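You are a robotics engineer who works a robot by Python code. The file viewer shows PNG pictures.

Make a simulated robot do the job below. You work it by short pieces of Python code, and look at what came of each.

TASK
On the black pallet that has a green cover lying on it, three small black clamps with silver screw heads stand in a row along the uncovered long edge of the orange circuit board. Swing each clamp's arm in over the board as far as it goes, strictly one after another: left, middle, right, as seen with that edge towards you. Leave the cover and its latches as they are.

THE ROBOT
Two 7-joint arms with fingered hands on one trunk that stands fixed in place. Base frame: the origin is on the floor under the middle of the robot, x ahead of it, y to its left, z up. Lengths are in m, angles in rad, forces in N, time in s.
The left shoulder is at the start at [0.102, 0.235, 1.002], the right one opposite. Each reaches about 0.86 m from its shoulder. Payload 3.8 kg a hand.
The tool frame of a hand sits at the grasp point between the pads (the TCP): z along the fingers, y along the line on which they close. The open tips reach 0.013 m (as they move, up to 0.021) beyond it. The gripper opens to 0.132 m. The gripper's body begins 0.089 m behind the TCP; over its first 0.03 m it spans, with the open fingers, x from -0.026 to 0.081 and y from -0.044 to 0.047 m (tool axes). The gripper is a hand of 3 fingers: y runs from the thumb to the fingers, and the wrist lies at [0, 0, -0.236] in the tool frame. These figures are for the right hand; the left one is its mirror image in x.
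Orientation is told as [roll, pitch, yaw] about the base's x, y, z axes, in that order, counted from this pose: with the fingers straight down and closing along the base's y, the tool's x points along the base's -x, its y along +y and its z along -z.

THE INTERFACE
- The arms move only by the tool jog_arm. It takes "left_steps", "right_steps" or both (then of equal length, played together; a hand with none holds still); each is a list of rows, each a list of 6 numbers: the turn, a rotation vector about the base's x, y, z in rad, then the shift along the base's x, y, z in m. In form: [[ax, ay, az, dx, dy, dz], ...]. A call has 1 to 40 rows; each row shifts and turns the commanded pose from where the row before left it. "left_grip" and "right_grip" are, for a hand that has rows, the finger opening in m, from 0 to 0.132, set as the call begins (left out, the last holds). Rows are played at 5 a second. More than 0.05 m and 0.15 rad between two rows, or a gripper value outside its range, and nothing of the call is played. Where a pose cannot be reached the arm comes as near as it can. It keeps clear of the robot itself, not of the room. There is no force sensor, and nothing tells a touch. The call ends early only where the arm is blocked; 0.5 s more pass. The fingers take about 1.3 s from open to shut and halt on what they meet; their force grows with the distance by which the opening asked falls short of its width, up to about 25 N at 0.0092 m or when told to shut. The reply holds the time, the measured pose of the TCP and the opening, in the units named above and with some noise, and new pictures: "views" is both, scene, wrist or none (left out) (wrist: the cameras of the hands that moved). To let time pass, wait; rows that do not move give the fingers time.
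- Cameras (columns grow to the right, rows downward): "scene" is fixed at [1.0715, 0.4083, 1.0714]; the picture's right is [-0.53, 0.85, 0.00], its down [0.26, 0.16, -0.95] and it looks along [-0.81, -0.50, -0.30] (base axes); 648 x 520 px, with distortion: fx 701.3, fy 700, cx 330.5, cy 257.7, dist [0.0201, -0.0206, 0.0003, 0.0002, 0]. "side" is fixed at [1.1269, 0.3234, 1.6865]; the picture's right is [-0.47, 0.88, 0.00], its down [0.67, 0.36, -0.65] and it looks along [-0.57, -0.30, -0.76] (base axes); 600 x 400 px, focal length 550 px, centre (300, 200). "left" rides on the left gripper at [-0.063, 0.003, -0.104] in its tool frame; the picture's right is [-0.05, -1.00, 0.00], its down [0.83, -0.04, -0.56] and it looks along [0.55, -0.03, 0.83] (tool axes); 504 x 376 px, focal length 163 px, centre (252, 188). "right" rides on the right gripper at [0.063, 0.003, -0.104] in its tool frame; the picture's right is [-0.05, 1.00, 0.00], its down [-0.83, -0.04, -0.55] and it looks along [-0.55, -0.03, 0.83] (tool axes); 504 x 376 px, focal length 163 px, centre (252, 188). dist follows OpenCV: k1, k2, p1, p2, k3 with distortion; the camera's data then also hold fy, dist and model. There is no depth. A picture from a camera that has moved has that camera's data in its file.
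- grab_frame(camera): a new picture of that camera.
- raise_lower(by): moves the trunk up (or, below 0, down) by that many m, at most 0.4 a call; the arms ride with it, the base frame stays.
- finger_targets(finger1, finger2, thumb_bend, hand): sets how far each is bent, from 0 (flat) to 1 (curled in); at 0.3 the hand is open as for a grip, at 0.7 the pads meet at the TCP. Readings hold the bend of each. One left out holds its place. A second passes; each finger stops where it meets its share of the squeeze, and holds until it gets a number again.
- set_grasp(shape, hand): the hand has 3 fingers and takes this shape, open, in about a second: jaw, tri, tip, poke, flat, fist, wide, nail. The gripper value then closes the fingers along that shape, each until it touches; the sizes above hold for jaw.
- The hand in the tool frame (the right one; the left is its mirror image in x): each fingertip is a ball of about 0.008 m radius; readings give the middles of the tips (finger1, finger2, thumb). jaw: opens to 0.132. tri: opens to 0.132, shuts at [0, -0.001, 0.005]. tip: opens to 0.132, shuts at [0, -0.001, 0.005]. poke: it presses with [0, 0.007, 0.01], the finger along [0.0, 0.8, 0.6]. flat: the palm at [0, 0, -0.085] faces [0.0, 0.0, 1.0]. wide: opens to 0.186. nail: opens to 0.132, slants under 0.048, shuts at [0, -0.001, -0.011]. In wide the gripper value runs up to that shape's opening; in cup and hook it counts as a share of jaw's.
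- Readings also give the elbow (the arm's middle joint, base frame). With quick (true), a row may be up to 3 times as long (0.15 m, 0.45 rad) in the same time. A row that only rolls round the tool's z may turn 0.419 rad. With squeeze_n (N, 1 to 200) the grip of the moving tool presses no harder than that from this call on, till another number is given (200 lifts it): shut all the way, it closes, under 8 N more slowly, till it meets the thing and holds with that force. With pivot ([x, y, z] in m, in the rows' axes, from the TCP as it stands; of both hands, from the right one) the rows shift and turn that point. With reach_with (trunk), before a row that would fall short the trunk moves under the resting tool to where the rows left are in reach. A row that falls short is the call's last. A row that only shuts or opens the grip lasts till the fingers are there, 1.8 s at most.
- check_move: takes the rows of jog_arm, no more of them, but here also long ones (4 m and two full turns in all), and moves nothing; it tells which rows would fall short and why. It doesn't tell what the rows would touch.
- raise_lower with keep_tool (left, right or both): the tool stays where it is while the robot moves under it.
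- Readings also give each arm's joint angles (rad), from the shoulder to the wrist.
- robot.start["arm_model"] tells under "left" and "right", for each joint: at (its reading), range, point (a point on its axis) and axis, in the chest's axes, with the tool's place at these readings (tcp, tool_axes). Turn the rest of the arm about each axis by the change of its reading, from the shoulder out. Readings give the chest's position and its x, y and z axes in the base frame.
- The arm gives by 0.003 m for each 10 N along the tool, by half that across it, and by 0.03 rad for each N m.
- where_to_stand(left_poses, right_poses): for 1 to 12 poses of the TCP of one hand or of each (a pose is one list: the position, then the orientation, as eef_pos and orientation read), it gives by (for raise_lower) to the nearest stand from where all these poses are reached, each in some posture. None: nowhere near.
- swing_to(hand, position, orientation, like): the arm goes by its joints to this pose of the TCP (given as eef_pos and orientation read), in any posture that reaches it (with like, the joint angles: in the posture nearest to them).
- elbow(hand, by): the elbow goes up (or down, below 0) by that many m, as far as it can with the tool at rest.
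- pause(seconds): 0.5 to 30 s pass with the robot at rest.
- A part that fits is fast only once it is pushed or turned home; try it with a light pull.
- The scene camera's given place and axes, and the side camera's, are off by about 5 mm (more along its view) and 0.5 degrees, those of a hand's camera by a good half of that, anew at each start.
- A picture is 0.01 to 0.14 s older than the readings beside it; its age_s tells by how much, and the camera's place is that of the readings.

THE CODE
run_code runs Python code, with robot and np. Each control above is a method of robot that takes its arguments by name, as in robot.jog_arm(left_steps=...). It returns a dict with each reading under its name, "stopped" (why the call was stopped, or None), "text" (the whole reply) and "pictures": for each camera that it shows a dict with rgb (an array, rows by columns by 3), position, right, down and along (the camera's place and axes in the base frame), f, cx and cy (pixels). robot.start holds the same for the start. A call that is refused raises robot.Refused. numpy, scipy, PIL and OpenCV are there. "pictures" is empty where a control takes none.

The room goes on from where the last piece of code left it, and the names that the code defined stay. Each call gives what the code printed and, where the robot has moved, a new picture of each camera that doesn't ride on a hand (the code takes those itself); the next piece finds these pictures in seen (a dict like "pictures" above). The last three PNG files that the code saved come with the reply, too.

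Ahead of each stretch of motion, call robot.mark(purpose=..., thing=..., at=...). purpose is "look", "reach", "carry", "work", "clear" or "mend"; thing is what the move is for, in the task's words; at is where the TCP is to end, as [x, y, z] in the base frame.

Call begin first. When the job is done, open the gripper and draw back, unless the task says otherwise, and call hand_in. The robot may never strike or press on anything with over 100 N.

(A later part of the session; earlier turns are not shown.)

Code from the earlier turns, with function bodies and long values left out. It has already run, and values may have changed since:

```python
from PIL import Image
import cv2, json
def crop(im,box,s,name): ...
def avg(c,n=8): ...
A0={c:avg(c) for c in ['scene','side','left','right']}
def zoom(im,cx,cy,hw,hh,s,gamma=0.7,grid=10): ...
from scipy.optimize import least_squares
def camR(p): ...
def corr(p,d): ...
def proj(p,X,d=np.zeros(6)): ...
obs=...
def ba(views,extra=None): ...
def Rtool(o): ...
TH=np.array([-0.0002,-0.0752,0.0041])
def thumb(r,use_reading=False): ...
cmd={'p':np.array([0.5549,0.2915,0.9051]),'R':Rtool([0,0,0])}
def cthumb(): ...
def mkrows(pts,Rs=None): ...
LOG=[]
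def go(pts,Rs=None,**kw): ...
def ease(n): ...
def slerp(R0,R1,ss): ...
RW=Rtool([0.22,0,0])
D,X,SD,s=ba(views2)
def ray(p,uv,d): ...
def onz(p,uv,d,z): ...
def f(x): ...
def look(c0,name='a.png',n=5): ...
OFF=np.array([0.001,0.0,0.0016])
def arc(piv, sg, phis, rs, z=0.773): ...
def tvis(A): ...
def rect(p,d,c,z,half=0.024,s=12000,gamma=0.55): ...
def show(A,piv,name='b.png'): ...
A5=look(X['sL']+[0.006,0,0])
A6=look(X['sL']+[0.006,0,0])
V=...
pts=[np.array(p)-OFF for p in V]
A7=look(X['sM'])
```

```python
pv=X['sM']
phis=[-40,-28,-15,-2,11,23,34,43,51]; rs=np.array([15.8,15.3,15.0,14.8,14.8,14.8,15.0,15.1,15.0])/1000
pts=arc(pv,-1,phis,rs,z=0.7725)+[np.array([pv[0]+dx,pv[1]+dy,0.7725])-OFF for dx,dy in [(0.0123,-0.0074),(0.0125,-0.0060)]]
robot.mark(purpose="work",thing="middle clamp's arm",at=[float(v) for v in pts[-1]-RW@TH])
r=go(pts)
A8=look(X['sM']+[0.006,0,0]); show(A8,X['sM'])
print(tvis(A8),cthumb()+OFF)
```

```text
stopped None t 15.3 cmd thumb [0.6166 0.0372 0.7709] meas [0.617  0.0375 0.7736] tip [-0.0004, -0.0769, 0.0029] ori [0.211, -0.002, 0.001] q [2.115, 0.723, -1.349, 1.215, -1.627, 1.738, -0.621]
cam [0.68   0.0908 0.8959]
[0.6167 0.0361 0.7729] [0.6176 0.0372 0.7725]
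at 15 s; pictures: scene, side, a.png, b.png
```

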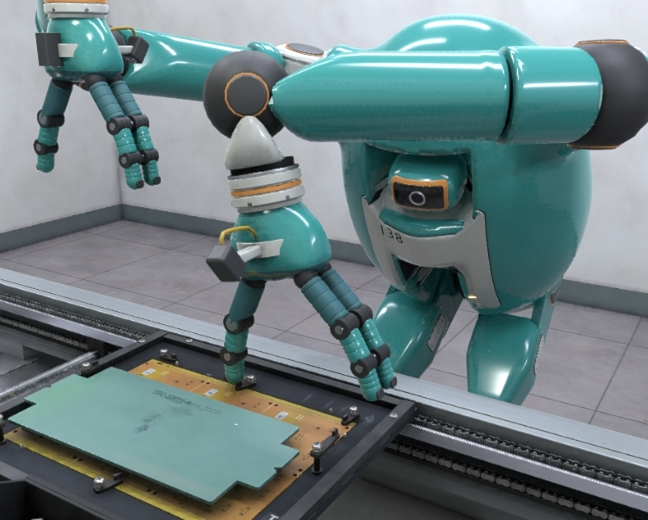

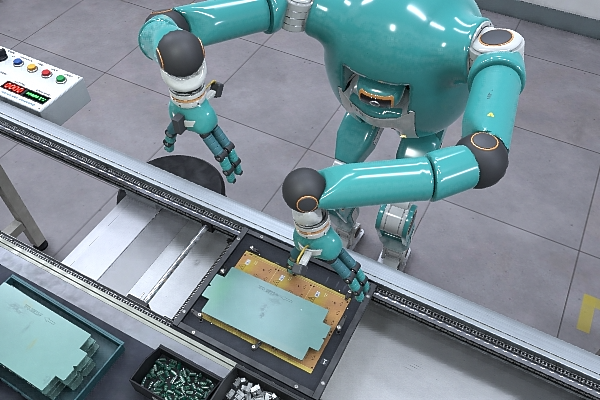

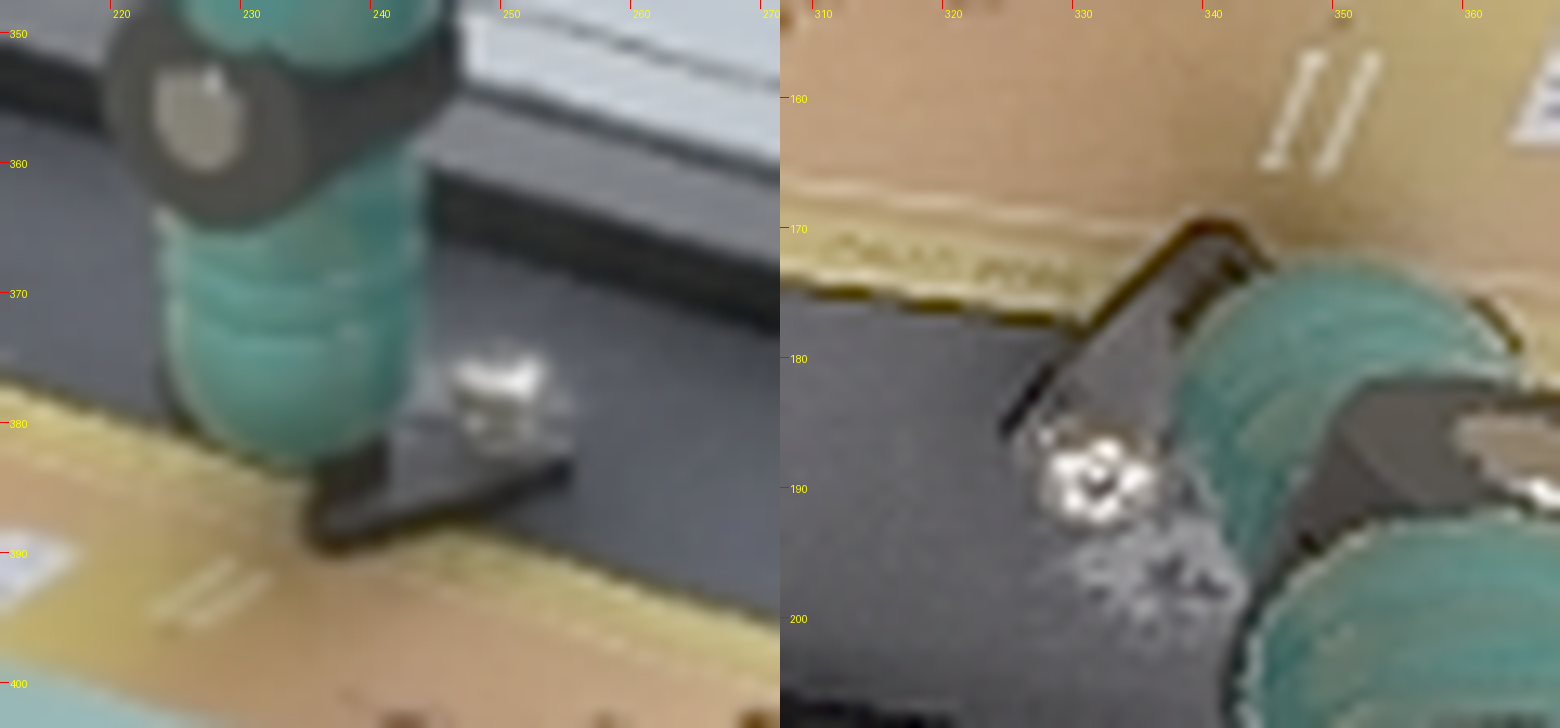

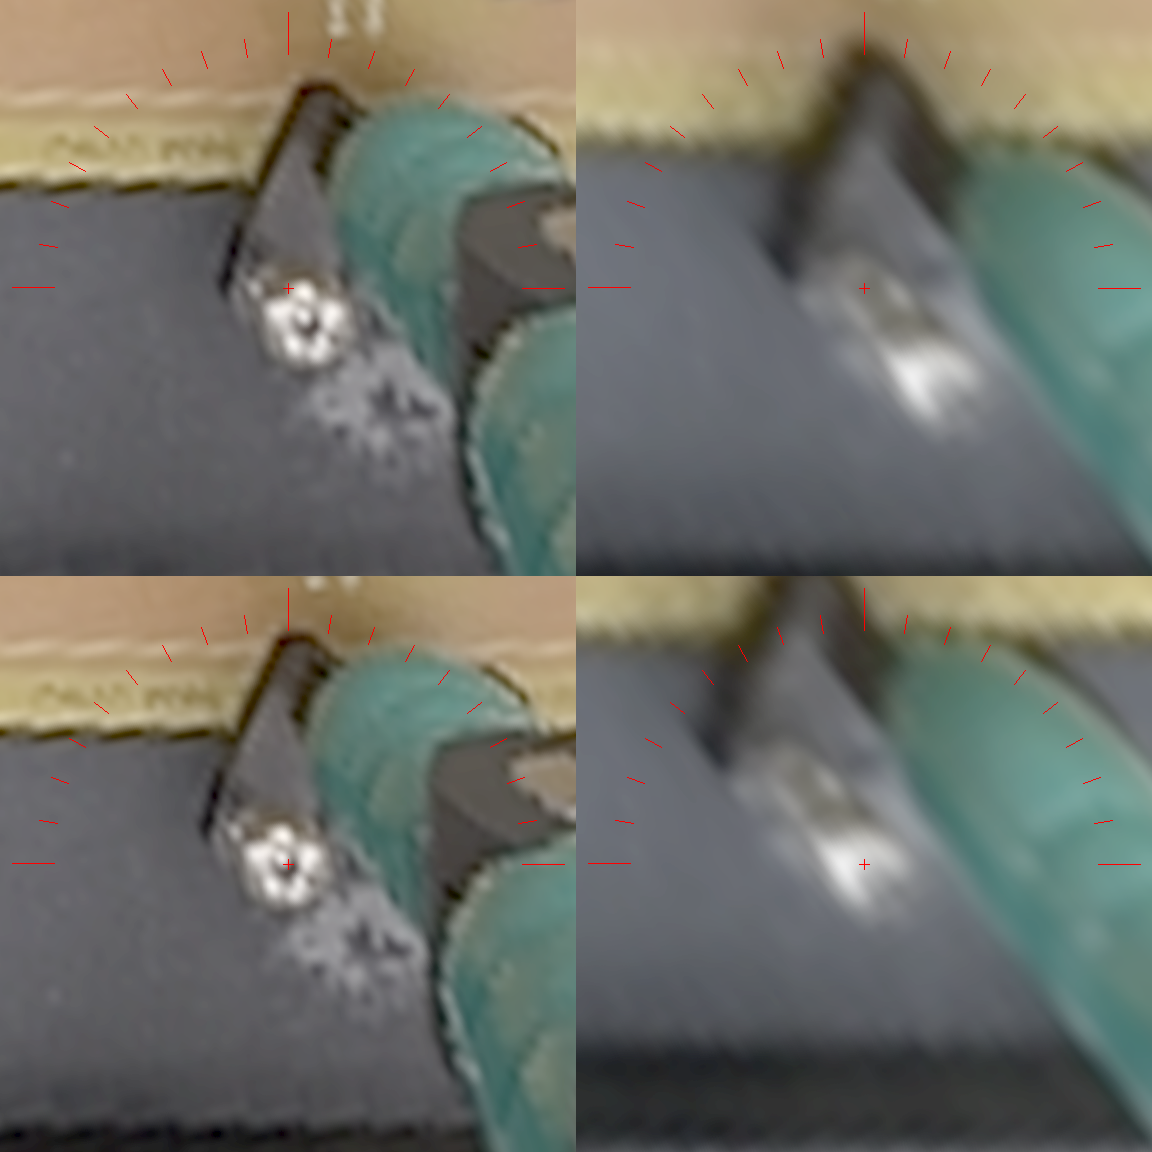

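```python
pts=[np.array([pv[0]+dx,pv[1]+dy,z])-OFF for dx,dy,z in [(0.0128,-0.0052,0.7716),(0.0131,-0.0040,0.7710)]]
robot.mark(purpose="work",thing="middle clamp's arm",at=[float(v) for v in pts[-1]-RW@TH])
r=go(pts)
A9=look(X['sM']+[0.006,0,0]); show(A9,X['sM'])
print(tvis(A9),cthumb()+OFF)
```

```text
stopped None t 16.2 cmd thumb [0.6172 0.0392 0.7694] meas [0.6185 0.0374 0.7745] tip [0.0001, -0.0763, 0.0041] ori [0.202, -0.001, 0.0] q [2.114, 0.726, -1.346, 1.211, -1.625, 1.733, -0.63]
cam [0.6816 0.0909 0.8976]
[0.618  0.0354 0.7751] [0.6182 0.0392 0.771 ]
at 16 s; pictures: scene, side, a.png, b.png
```

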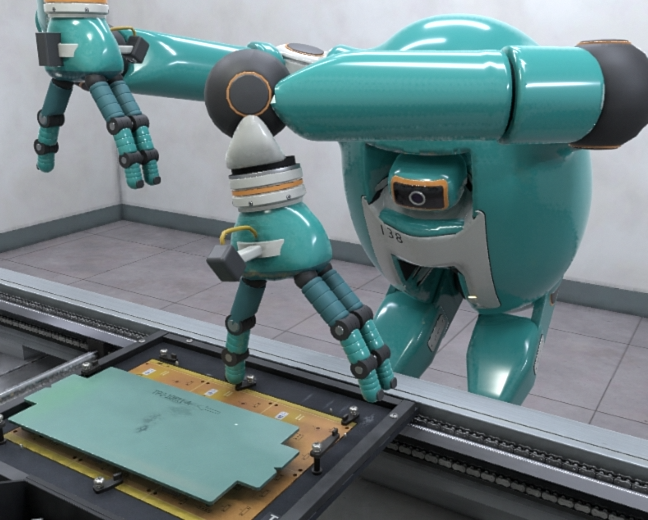

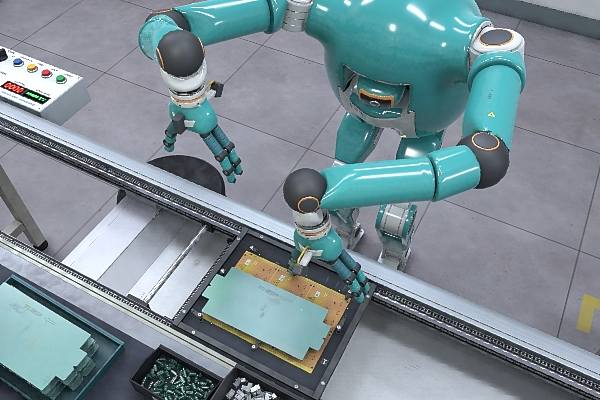

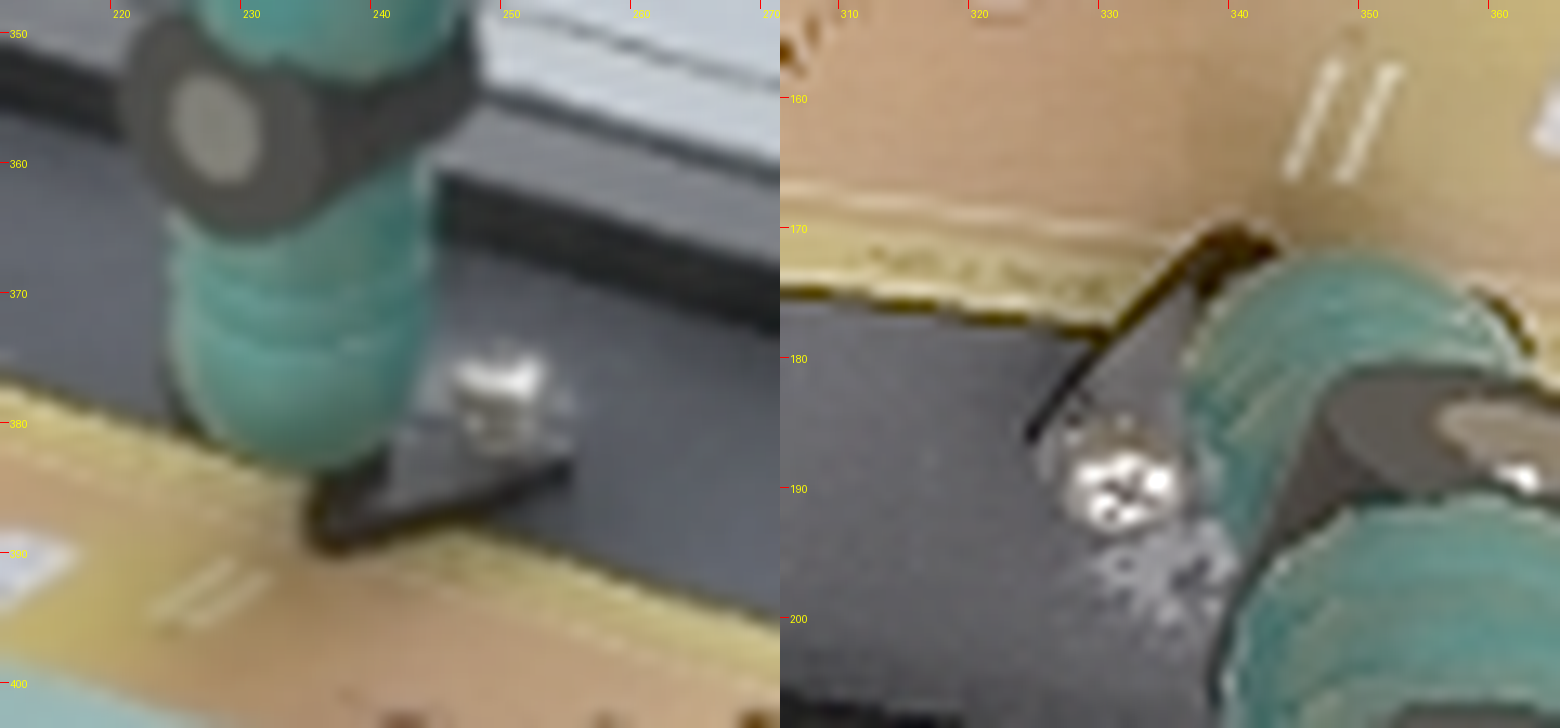

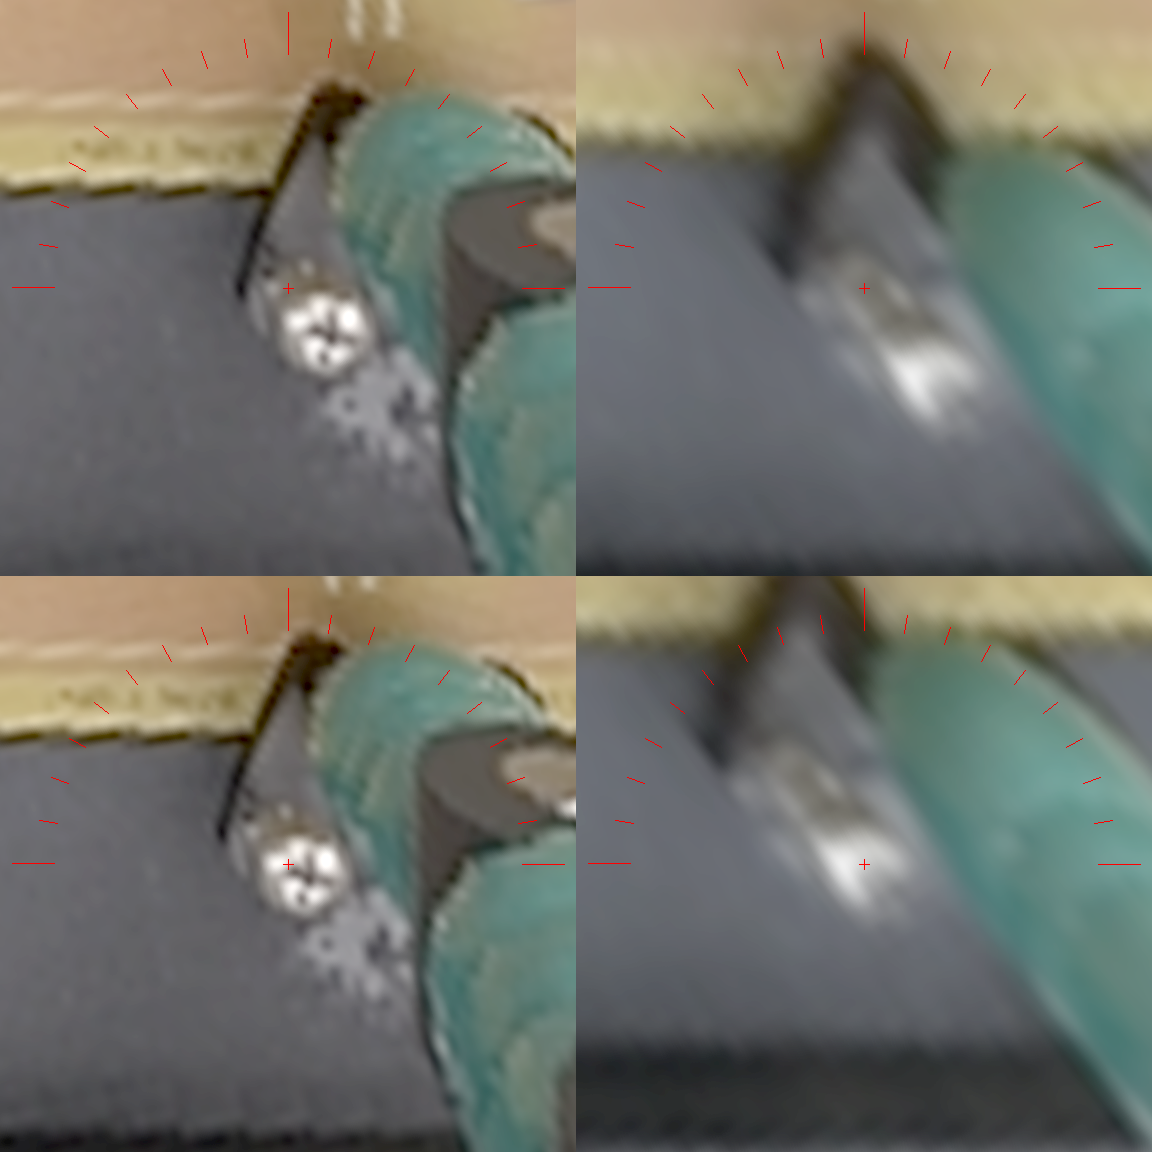

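```python
def g(A): return cv2.cvtColor(A['scene']['rgb'],cv2.COLOR_RGB2GRAY).astype(np.float32)
def shift(A,B,box):
    x0,y0,x1,y1=box; a=g(A); b=g(B)
    def f(x):
        M=np.float32([[1,0,x[0]],[0,1,x[1]]])
        from scipy.ndimage import shift as sh
        bb=sh(b[y0-6:y1+6,x0-6:x1+6].astype(float),(-x[1],-x[0]),order=3)[6:-6,6:-6]
        return (bb*x[2]+x[3]-a[y0:y1,x0:x1]).ravel()
    s=least_squares(f,[0.01,0.01,1,0],diff_step=1e-3); return s.x,np.sqrt(np.mean(s.fun**2))
print('M tip 8->9',shift(A8,A9,(232,386,246,393)))
print('L tip 5->6',shift(A5,A6,(338,420,352,426)),'6->7',shift(A6,A7,(338,420,352,426)),'7->9',shift(A7,A9,(338,420,352,426)))
print('pallet',shift(A0,A9,(100,460,330,515)))
for n,A in [('A7',A7),('A8',A8),('A9',A9)]: print(n,tvis(A))
for r in LOG: print(r['time'],r['left_eef_pos'],r['left_orientation'],r['left_fingertips'][2],r['left_bend'])
print(cmd['p'])
Image.fromarray(np.hstack([zoom(A['scene']['rgb'],243,380,18,16,14,0.6,10) for A in [A0,A8,A9]])).save('a.png')
Rr=avg('right',8)
Image.fromarray(zoom(Rr['rgb'],400,135,80,30,10,0.6,10)).save('b.png')
```

```text
M tip 8->9 (array([0.1392, 0.0382, 0.9321, 4.3071]), np.float64(3.9311075948103844))
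L tip 5->6 (array([0.1418, 0.0044, 0.87  , 4.0485]), np.float64(4.536325668313315)) 6->7 (array([ 0.2419, -0.0037,  0.613 ,  4.1366]), np.float64(7.49162646452923)) 7->9 (array([0.0975, 0.0166, 0.9998, 3.4337]), np.float64(4.651978324259167))
Traceback (most recent call last):
  File "code22", line 13, in <module>
    print('pallet',shift(A0,A9,(100,460,330,515)))
                   ~~~~~^^^^^^^^^^^^^^^^^^^^^^^^^
  File "code22", line 10, in shift
    s=least_squares(f,[0.01,0.01,1,0],diff_step=1e-3); return s.x,np.sqrt(np.mean(s.fun**2))
  File "code22", line 9, in f
    return (bb*x[2]+x[3]-a[y0:y1,x0:x1]).ravel()
            ~~~~~~~~~~~~^~~~~~~~~~~~~~~
ValueError: operands could not be broadcast together with shapes (54,230) (55,230)
at 16 s; pictures: none, as the robot has not moved
```

```python
print('pallet',shift(A0,A9,(100,460,300,510)))
for n,A in [('A7',A7),('A8',A8),('A9',A9)]: print(n,tvis(A))
for r in LOG: print(r['time'],r['left_eef_pos'],r['left_orientation'],r['left_fingertips'][2],r['left_bend'])
print(cmd['p'])
Image.fromarray(np.hstack([zoom(A['scene']['rgb'],243,380,18,16,14,0.6,10) for A in [A0,A8,A9]])).save('a.png')
Rr=avg('right',8)
Image.fromarray(zoom(Rr['rgb'],400,135,80,30,10,0.6,10)).save('b.png')
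```

```text
pallet (array([-0.0514, -0.0031,  1.0774, -2.8246]), np.float64(4.878903648241762))
A7 [0.5923 0.0297 0.7736]
A8 [0.6167 0.0361 0.7729]
A9 [0.618  0.0354 0.7751]
5.5 [0.5933, 0.2113, 0.8141] [0.218, -0.001, 0.003] [0.0004, -0.0762, 0.0039] [0.3, 0.3, 0.27]
6.6 [0.5921, 0.2154, 0.7937] [0.216, -0.003, 0.003] [0.0004, -0.0762, 0.0039] [0.3, 0.3, 0.27]
8.7 [0.6143, 0.2137, 0.7925] [0.215, -0.001, 0.004] [0.0004, -0.0762, 0.0039] [0.3, 0.3, 0.3]
9.6 [0.6176, 0.2187, 0.7934] [0.217, -0.001, 0.004] [0.0004, -0.0762, 0.0039] [0.3, 0.3, 0.29]
10.5 [0.6181, 0.2213, 0.7937] [0.214, -0.002, 0.003] [0.001, -0.0754, 0.0031] [0.3, 0.3, 0.31]
12.6 [0.5922, 0.1044, 0.7936] [0.219, 0.001, 0.004] [-0.0002, -0.0752, 0.0038] [0.3, 0.3, 0.3]
15.3 [0.6167, 0.1102, 0.7934] [0.211, -0.002, 0.001] [-0.0004, -0.0769, 0.0029] [0.3, 0.3, 0.3]
16.2 [0.6183, 0.1102, 0.7936] [0.202, -0.001, 0.0] [0.0001, -0.0763, 0.0041] [0.3, 0.3, 0.29]
[0.617  0.1117 0.7898]
at 16 s; pictures: a.png, b.png
```

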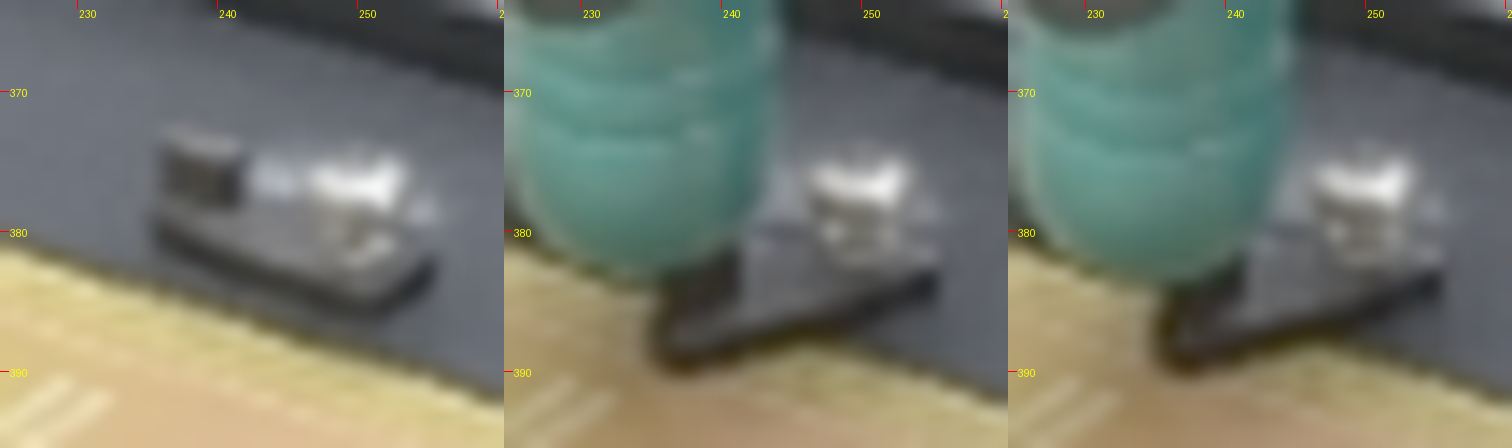

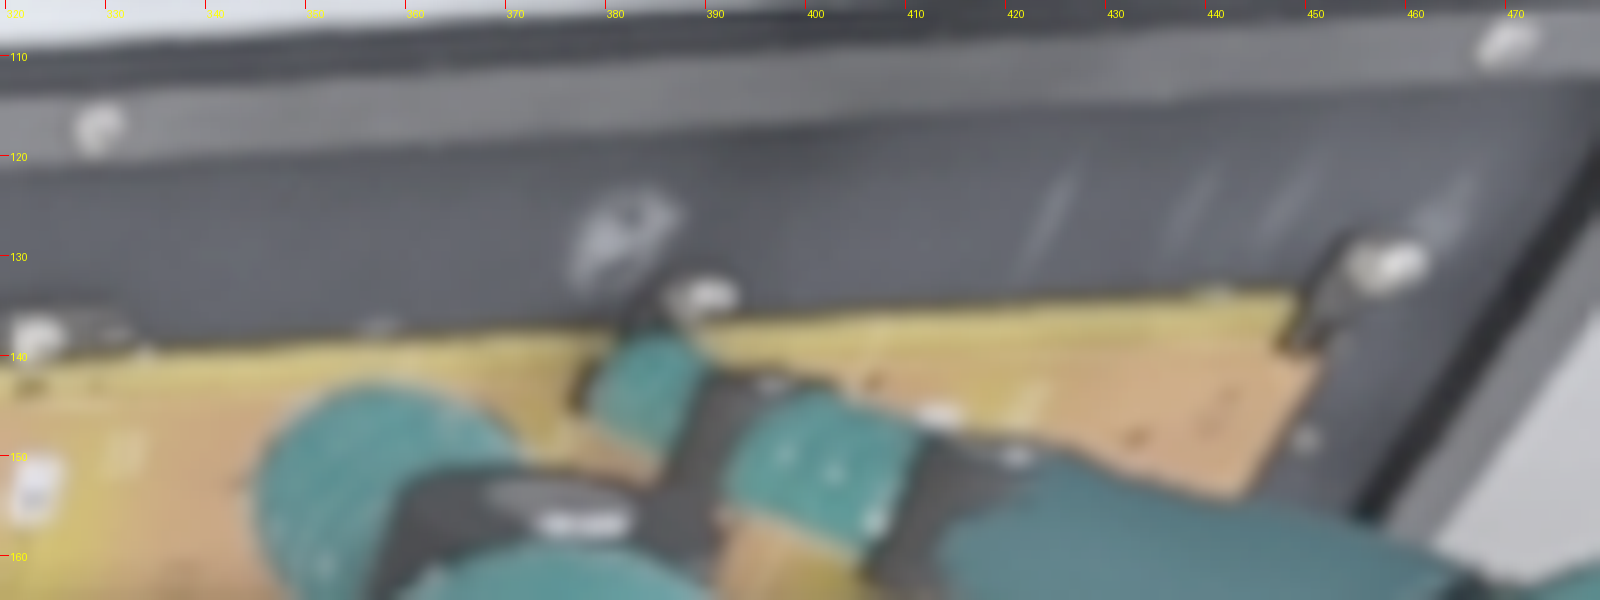

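```python
pts=[np.array([pv[0]+dx,pv[1]+dy,z])-OFF for dx,dy,z in [(0.0118,-0.0090,0.7712),(0.0105,-0.0130,0.7706),(0.0105,-0.0132,0.7702)]]
robot.mark(purpose="work",thing="middle clamp's arm",at=[float(v) for v in np.array([pv[0]+0.0128,pv[1]-0.0045,0.7702])-OFF-RW@TH])
r=go(pts)
A10=look(X['sM']+[0.006,0,0]); show(A10,X['sM'])
print(tvis(A10),cthumb()+OFF)
print(shift(A9,A10,(232,386,246,393)))
```

```text
stopped None t 17.3 cmd thumb [0.6146 0.03   0.7686] meas [0.6166 0.0289 0.7702] tip [-0.0001, -0.0731, 0.0057] ori [0.214, 0.0, 0.0] q [2.115, 0.705, -1.353, 1.206, -1.63, 1.738, -0.614]
cam [0.679  0.0837 0.8936]
[0.6155 0.0297 0.7704] [0.6156 0.03   0.7702]
(array([-0.7371,  0.0987,  1.0003,  2.0542]), np.float64(15.252054171873928))
at 17 s; pictures: scene, side, a.png, b.png
```

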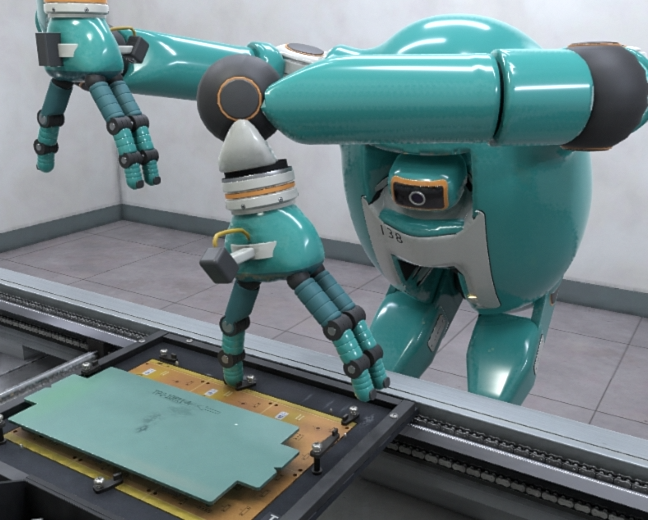

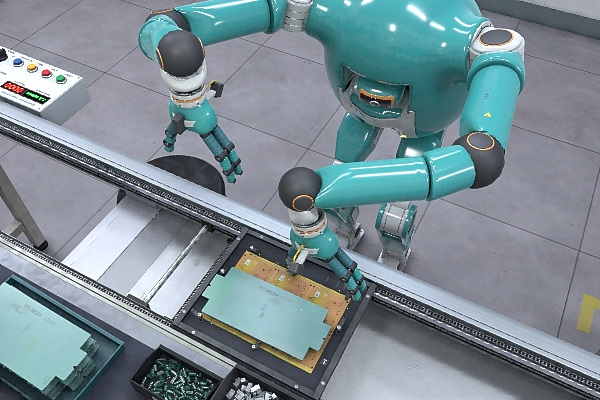

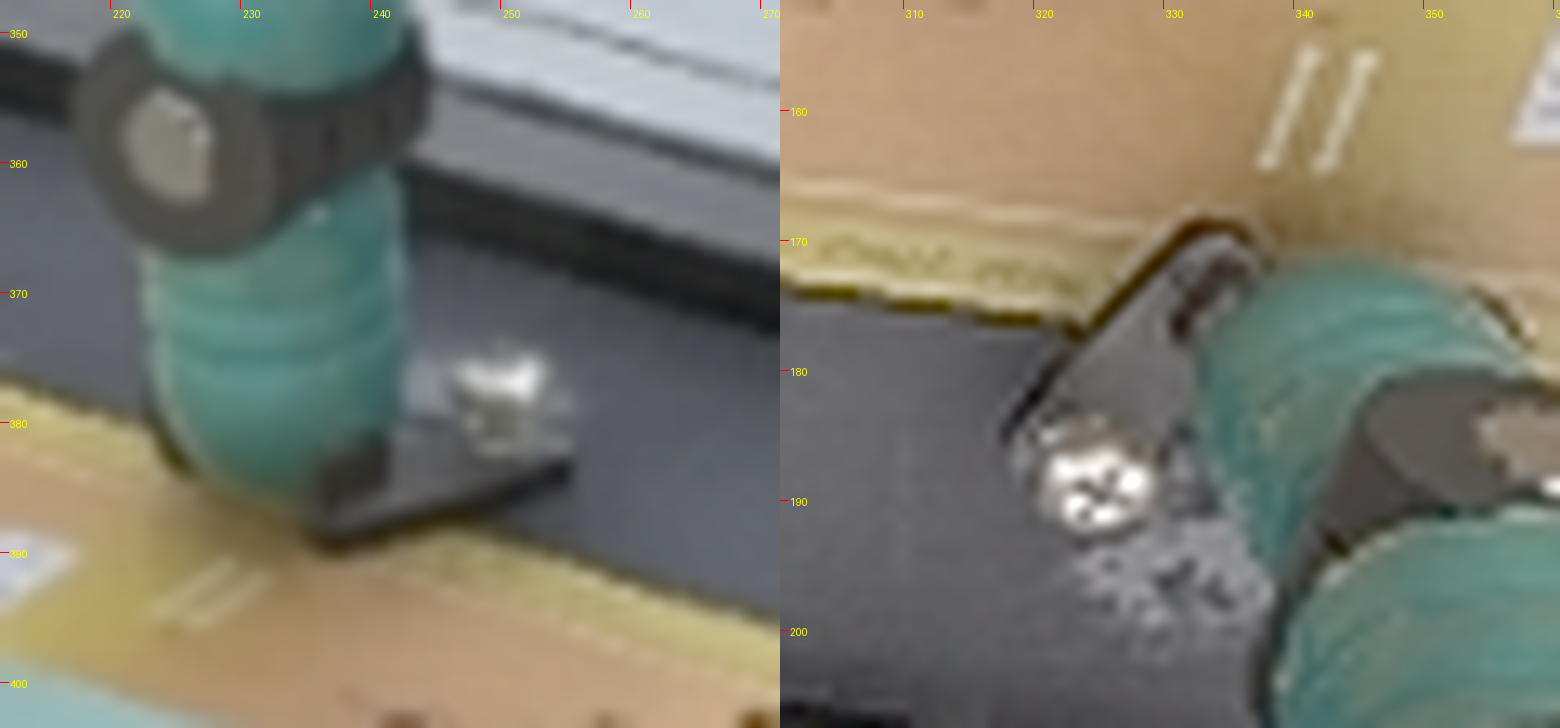

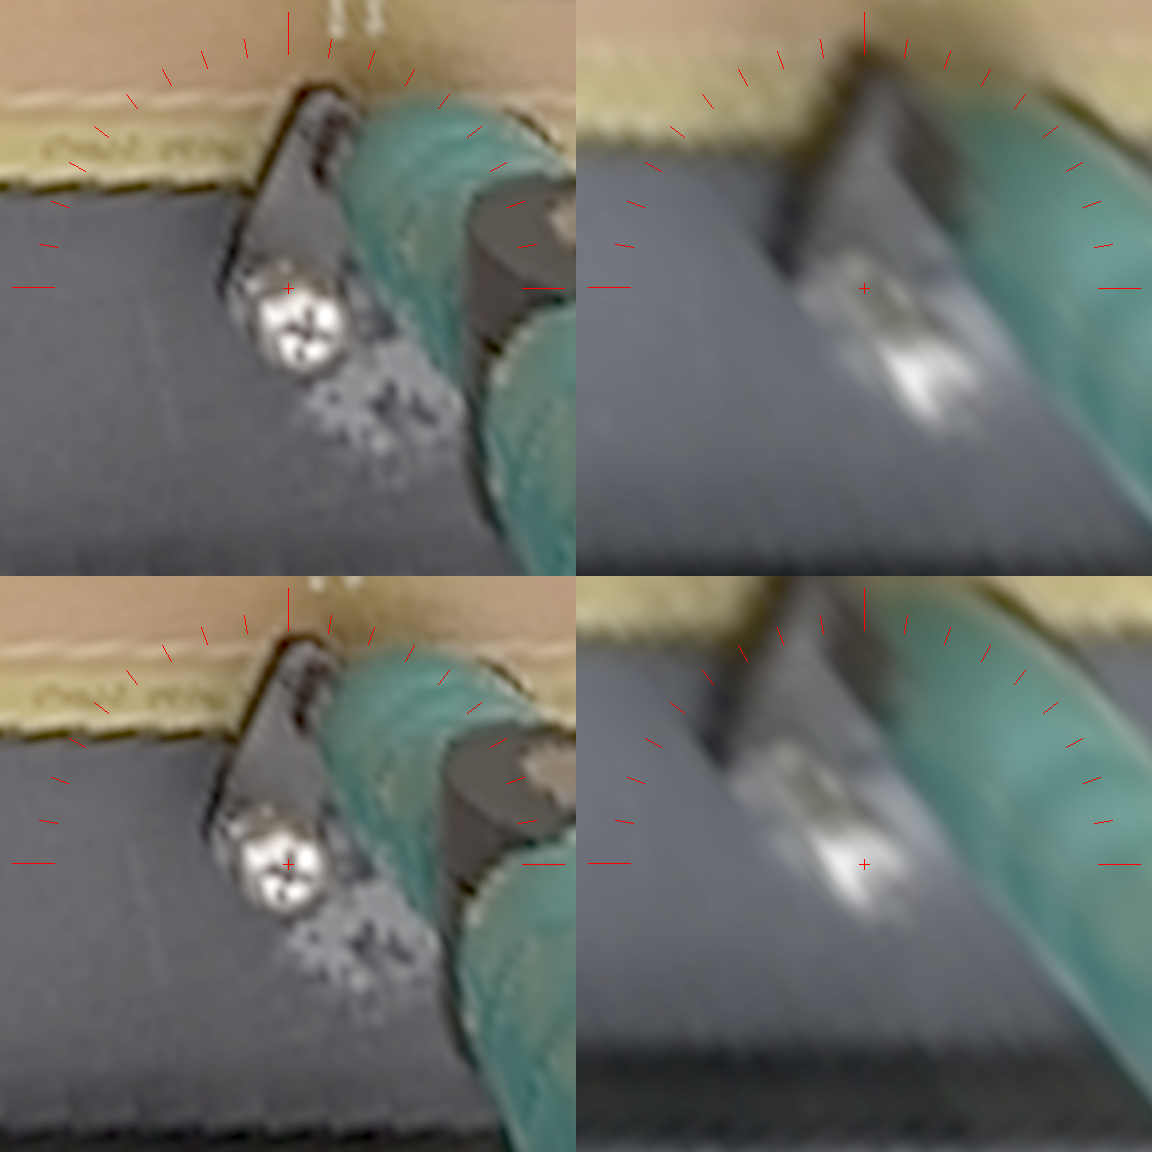

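```python
pts=[np.array([pv[0]+dx,pv[1]+dy,z])-OFF for dx,dy,z in [(0.0112,-0.0105,0.7707),(0.0119,-0.0078,0.7707),(0.0124,-0.0055,0.7706),(0.0126,-0.0040,0.7704)]]
r=go(pts)
A11=look(X['sM']+[0.006,0,0]); show(A11,X['sM'])
print(tvis(A11),cthumb()+OFF)
print(shift(A9,A11,(232,386,246,393)))
```

```text
stopped None t 18.6 cmd thumb [0.6167 0.0392 0.7688] meas [0.6176 0.0375 0.7703] tip [0.0, -0.0774, 0.002] ori [0.212, 0.001, -0.005] q [2.112, 0.724, -1.351, 1.218, -1.628, 1.737, -0.627]
cam [0.6813 0.0911 0.8943]
[0.6177 0.0368 0.7713] [0.6177 0.0392 0.7704]
(array([0.8176, 0.9079, 0.9817, 2.9699]), np.float64(14.133326600206052))
at 19 s; pictures: scene, side, a.png, b.png
```

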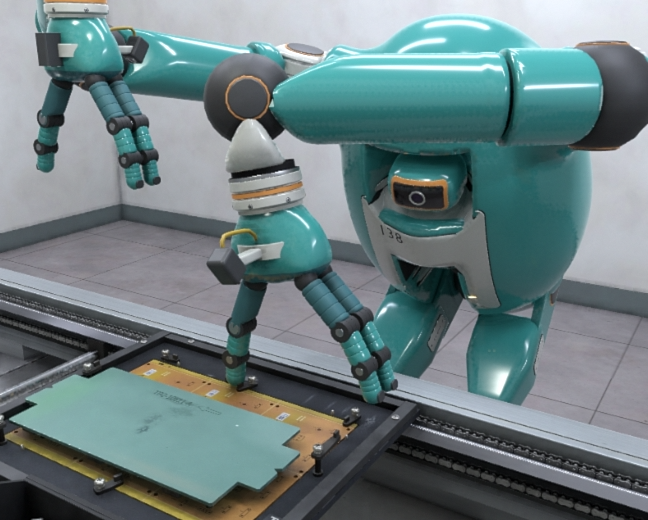

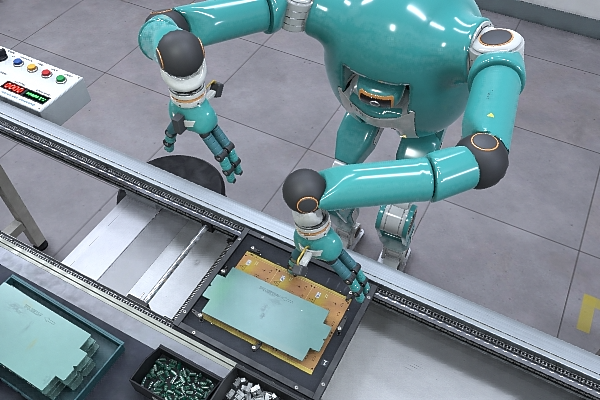

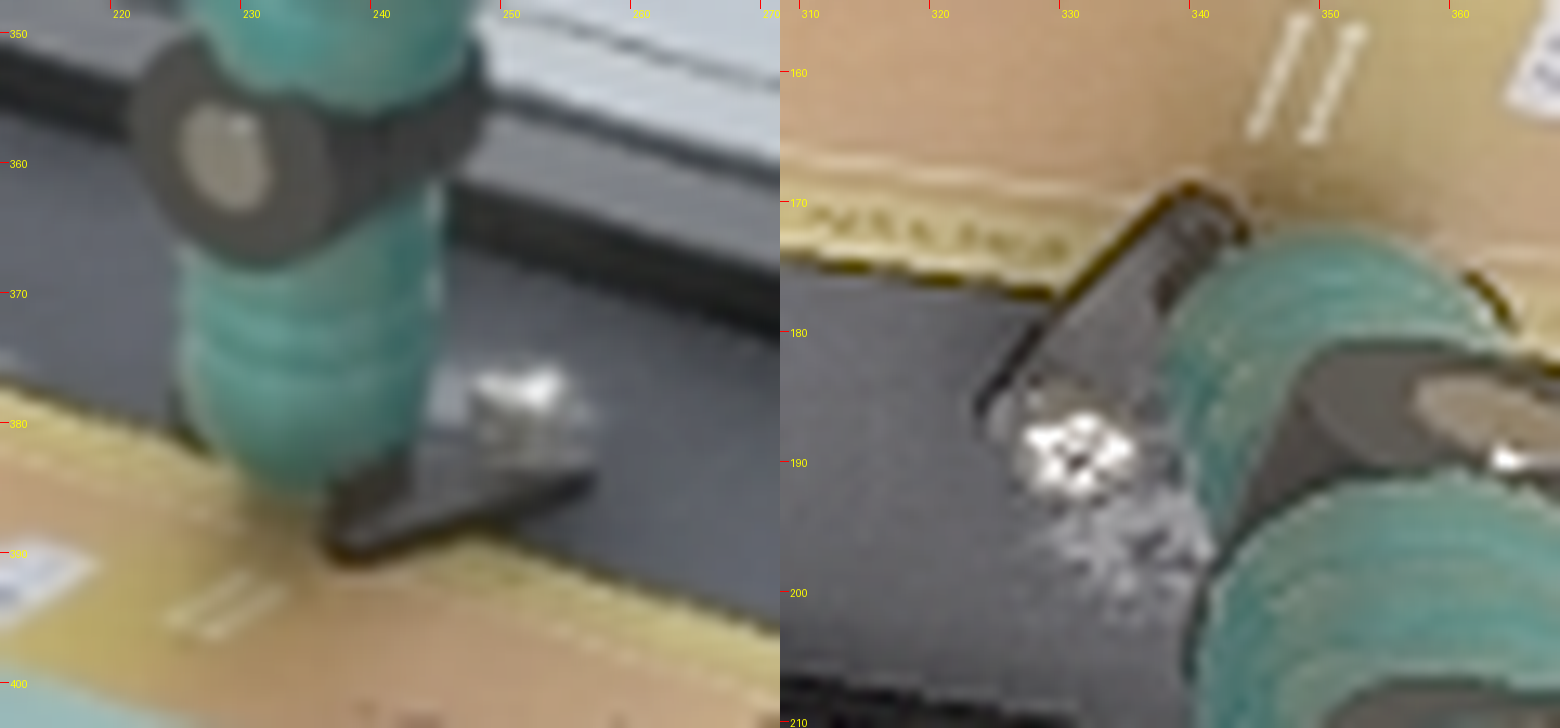

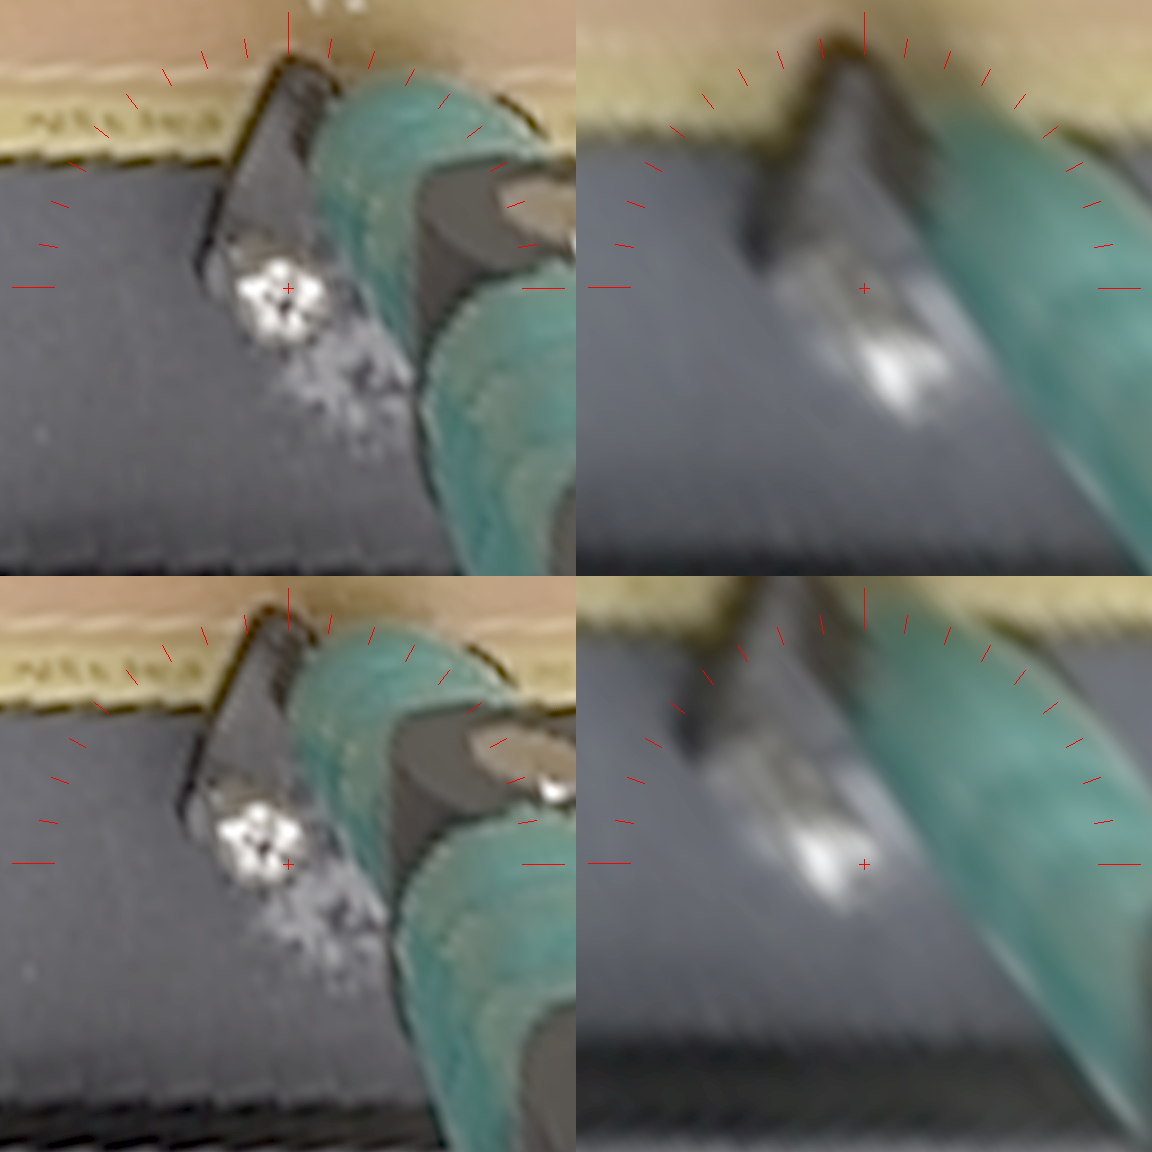

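```python
def pallet_shift(A,B):
    # track board and frame marks in the scene camera
    ns=['Rs','Rf','hR','MRa','MRb','LMa','LMb','dL','dM','dR','L2','w','sR','Lf','Ls']
    p0=np.float32([obs['scene'][n] for n in ns]).reshape(-1,1,2)
    a=cv2.cvtColor(A['scene']['rgb'],cv2.COLOR_RGB2GRAY); b=cv2.cvtColor(B['scene']['rgb'],cv2.COLOR_RGB2GRAY)
    b=np.clip(b*(a[440:500,100:250].mean()/b[440:500,100:250].mean()),0,255).astype(np.uint8)
    p1,st,err=cv2.calcOpticalFlowPyrLK(a,b,p0,None,winSize=(11,11),maxLevel=1)
    out={}
    for n,u,v,e in zip(ns,p0[:,0],p1[:,0],err[:,0]):
        d=onz(A['scene'],v,D['scene'],X[n][2])-onz(A['scene'],u,D['scene'],X[n][2]); out[n]=d; print(n,d*1000,round(float(e),1))
    return out
sh=pallet_shift(A0,A11)
RR=Rtool([0.24,0,-0.87])
pR_=X['sR']+np.array([0.0,0.0025,0])
V=[(0.6165,0.0335,0.7720),(0.6155,0.0270,0.7775),(0.6125,0.0160,0.7860),(0.6075,0.0000,0.7910),(0.6020,-0.0170,0.7920),(0.5970,-0.0330,0.7905),(0.5935,-0.0445,0.7860),(0.5922,-0.0495,0.7795),(0.5920,-0.0503,0.7745),(0.5920,-0.0503,0.7722)]
ss=[0,0.02,0.13,0.29,0.45,0.61,0.77,0.91,0.99,1]
Rs=slerp(RW,RR,ss); pts=[np.array(p)-OFF for p in V]
more=[np.array([0.605,-0.048,0.771]),np.array([0.617,-0.06,0.771]),np.array([0.61,-0.04,0.86])]
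rows,_,_=mkrows(pts+more,Rs+[RR]*3)
print(np.array(rows)); print(robot.check_move(left_steps=rows)['text'])
rows,_,_=mkrows(pts+more[:2],Rs+[RR]*2); print(robot.check_move(left_steps=rows)['text'])
```

```text
Rs [-0.1371  2.1747  0.    ] 7.6
Rf [0.1808 2.5805 0.    ] 5.9
hR [0.2447 2.5383 0.    ] 12.5
MRa [0.6481 2.3273 0.    ] 26.0
MRb [  0.1417 108.0142   0.    ] 18.5
LMa [0.6844 1.9747 0.    ] 22.7
LMb [18.1015 82.9824  0.    ] 101.2
dL [1.4039 1.8856 0.    ] 18.5
dM [-11.7674 -15.6565   0.    ] 78.7
dR [ 14.0724 -20.8613   0.    ] 9.9
L2 [21.5432 -7.3309  0.    ] 19.5
w [-6.6687 17.1428  0.    ] 3.1
sR [0.1304 2.2073 0.    ] 6.1
Lf [-56.652 -37.957   0.   ] 33.8
Ls [1.3871 2.3895 0.    ] 4.3
[[ 0.      0.      0.     -0.0012 -0.0057  0.0016]
 [ 0.0004 -0.0002 -0.0174  0.0003 -0.0065  0.0055]
 [ 0.0021 -0.001  -0.0957  0.0039 -0.0115  0.0087]
 [ 0.003  -0.0014 -0.1392  0.0049 -0.0179  0.0052]
 [ 0.003  -0.0014 -0.1392  0.004  -0.0202  0.0012]
 [ 0.003  -0.0014 -0.1392  0.004  -0.0205 -0.0013]
 [ 0.003  -0.0014 -0.1392  0.0048 -0.0172 -0.0043]
 [ 0.0026 -0.0012 -0.1218  0.0052 -0.0109 -0.0063]
 [ 0.0015 -0.0007 -0.0696  0.0032 -0.0045 -0.0049]
 [ 0.0002 -0.0001 -0.0087  0.0004 -0.0005 -0.0023]
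 [ 0.      0.     -0.      0.014   0.0023  0.0004]
 [ 0.      0.      0.      0.012  -0.012   0.    ]
 [ 0.      0.      0.     -0.007   0.02    0.089 ]]
every row is in reach
left fingertips at the last pose, as now bent (base frame): [[0.729, 0.045, 0.895], [0.714, 0.063, 0.895], [0.609, -0.041, 0.862]]
every row is in reach
left fingertips at the last pose, as now bent (base frame): [[0.736, 0.025, 0.806], [0.721, 0.043, 0.806], [0.616, -0.061, 0.773]]
at 19 s; pictures: scene, side
```

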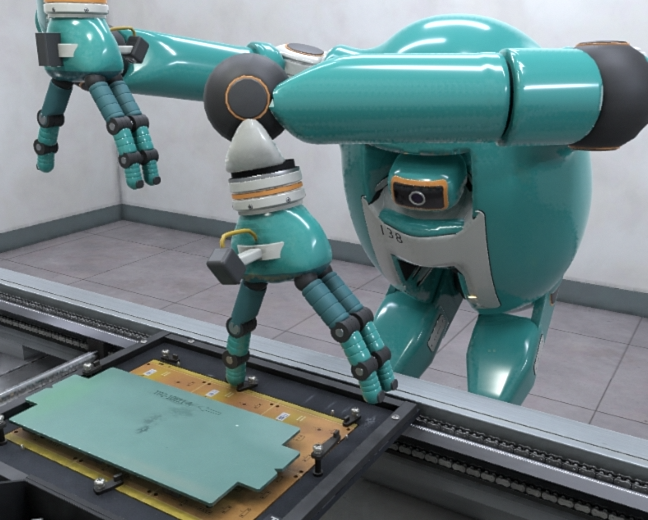

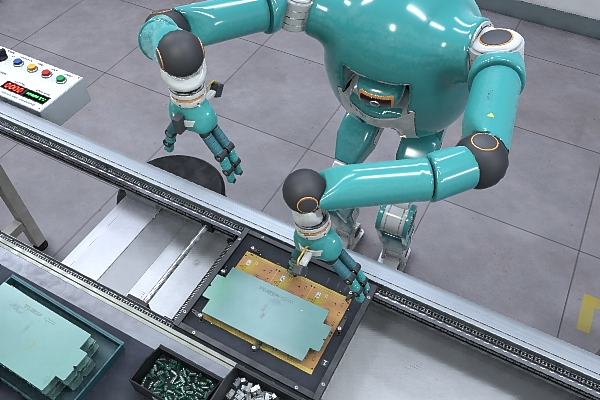

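```python
robot.mark(purpose="reach",thing="right clamp's arm",at=[float(v) for v in pts[-1]-RR@TH])
r=go(pts,Rs)
pR_=X['sR']+np.array([0.0001,0.0023,0])
A12=look(pR_); show(A12,pR_); show(A12,X['sM']+[0.0007,0.0023,0],'c.png')
print(tvis(A12),cthumb()+OFF)
```

```text
stopped None t 20.9 cmd thumb [ 0.591  -0.0503  0.7706] meas [ 0.5916 -0.0508  0.7714] tip [0.0, -0.0753, 0.0036] ori [0.234, 0.004, -0.87] q [2.189, 0.456, -1.382, 1.0, -1.719, 1.599, -1.422]
cam [ 0.6721 -0.0674  0.8965]
[ 0.5915 -0.0517  0.7725] [ 0.592  -0.0503  0.7722]
at 21 s; pictures: scene, side, a.png, b.png, c.png
```

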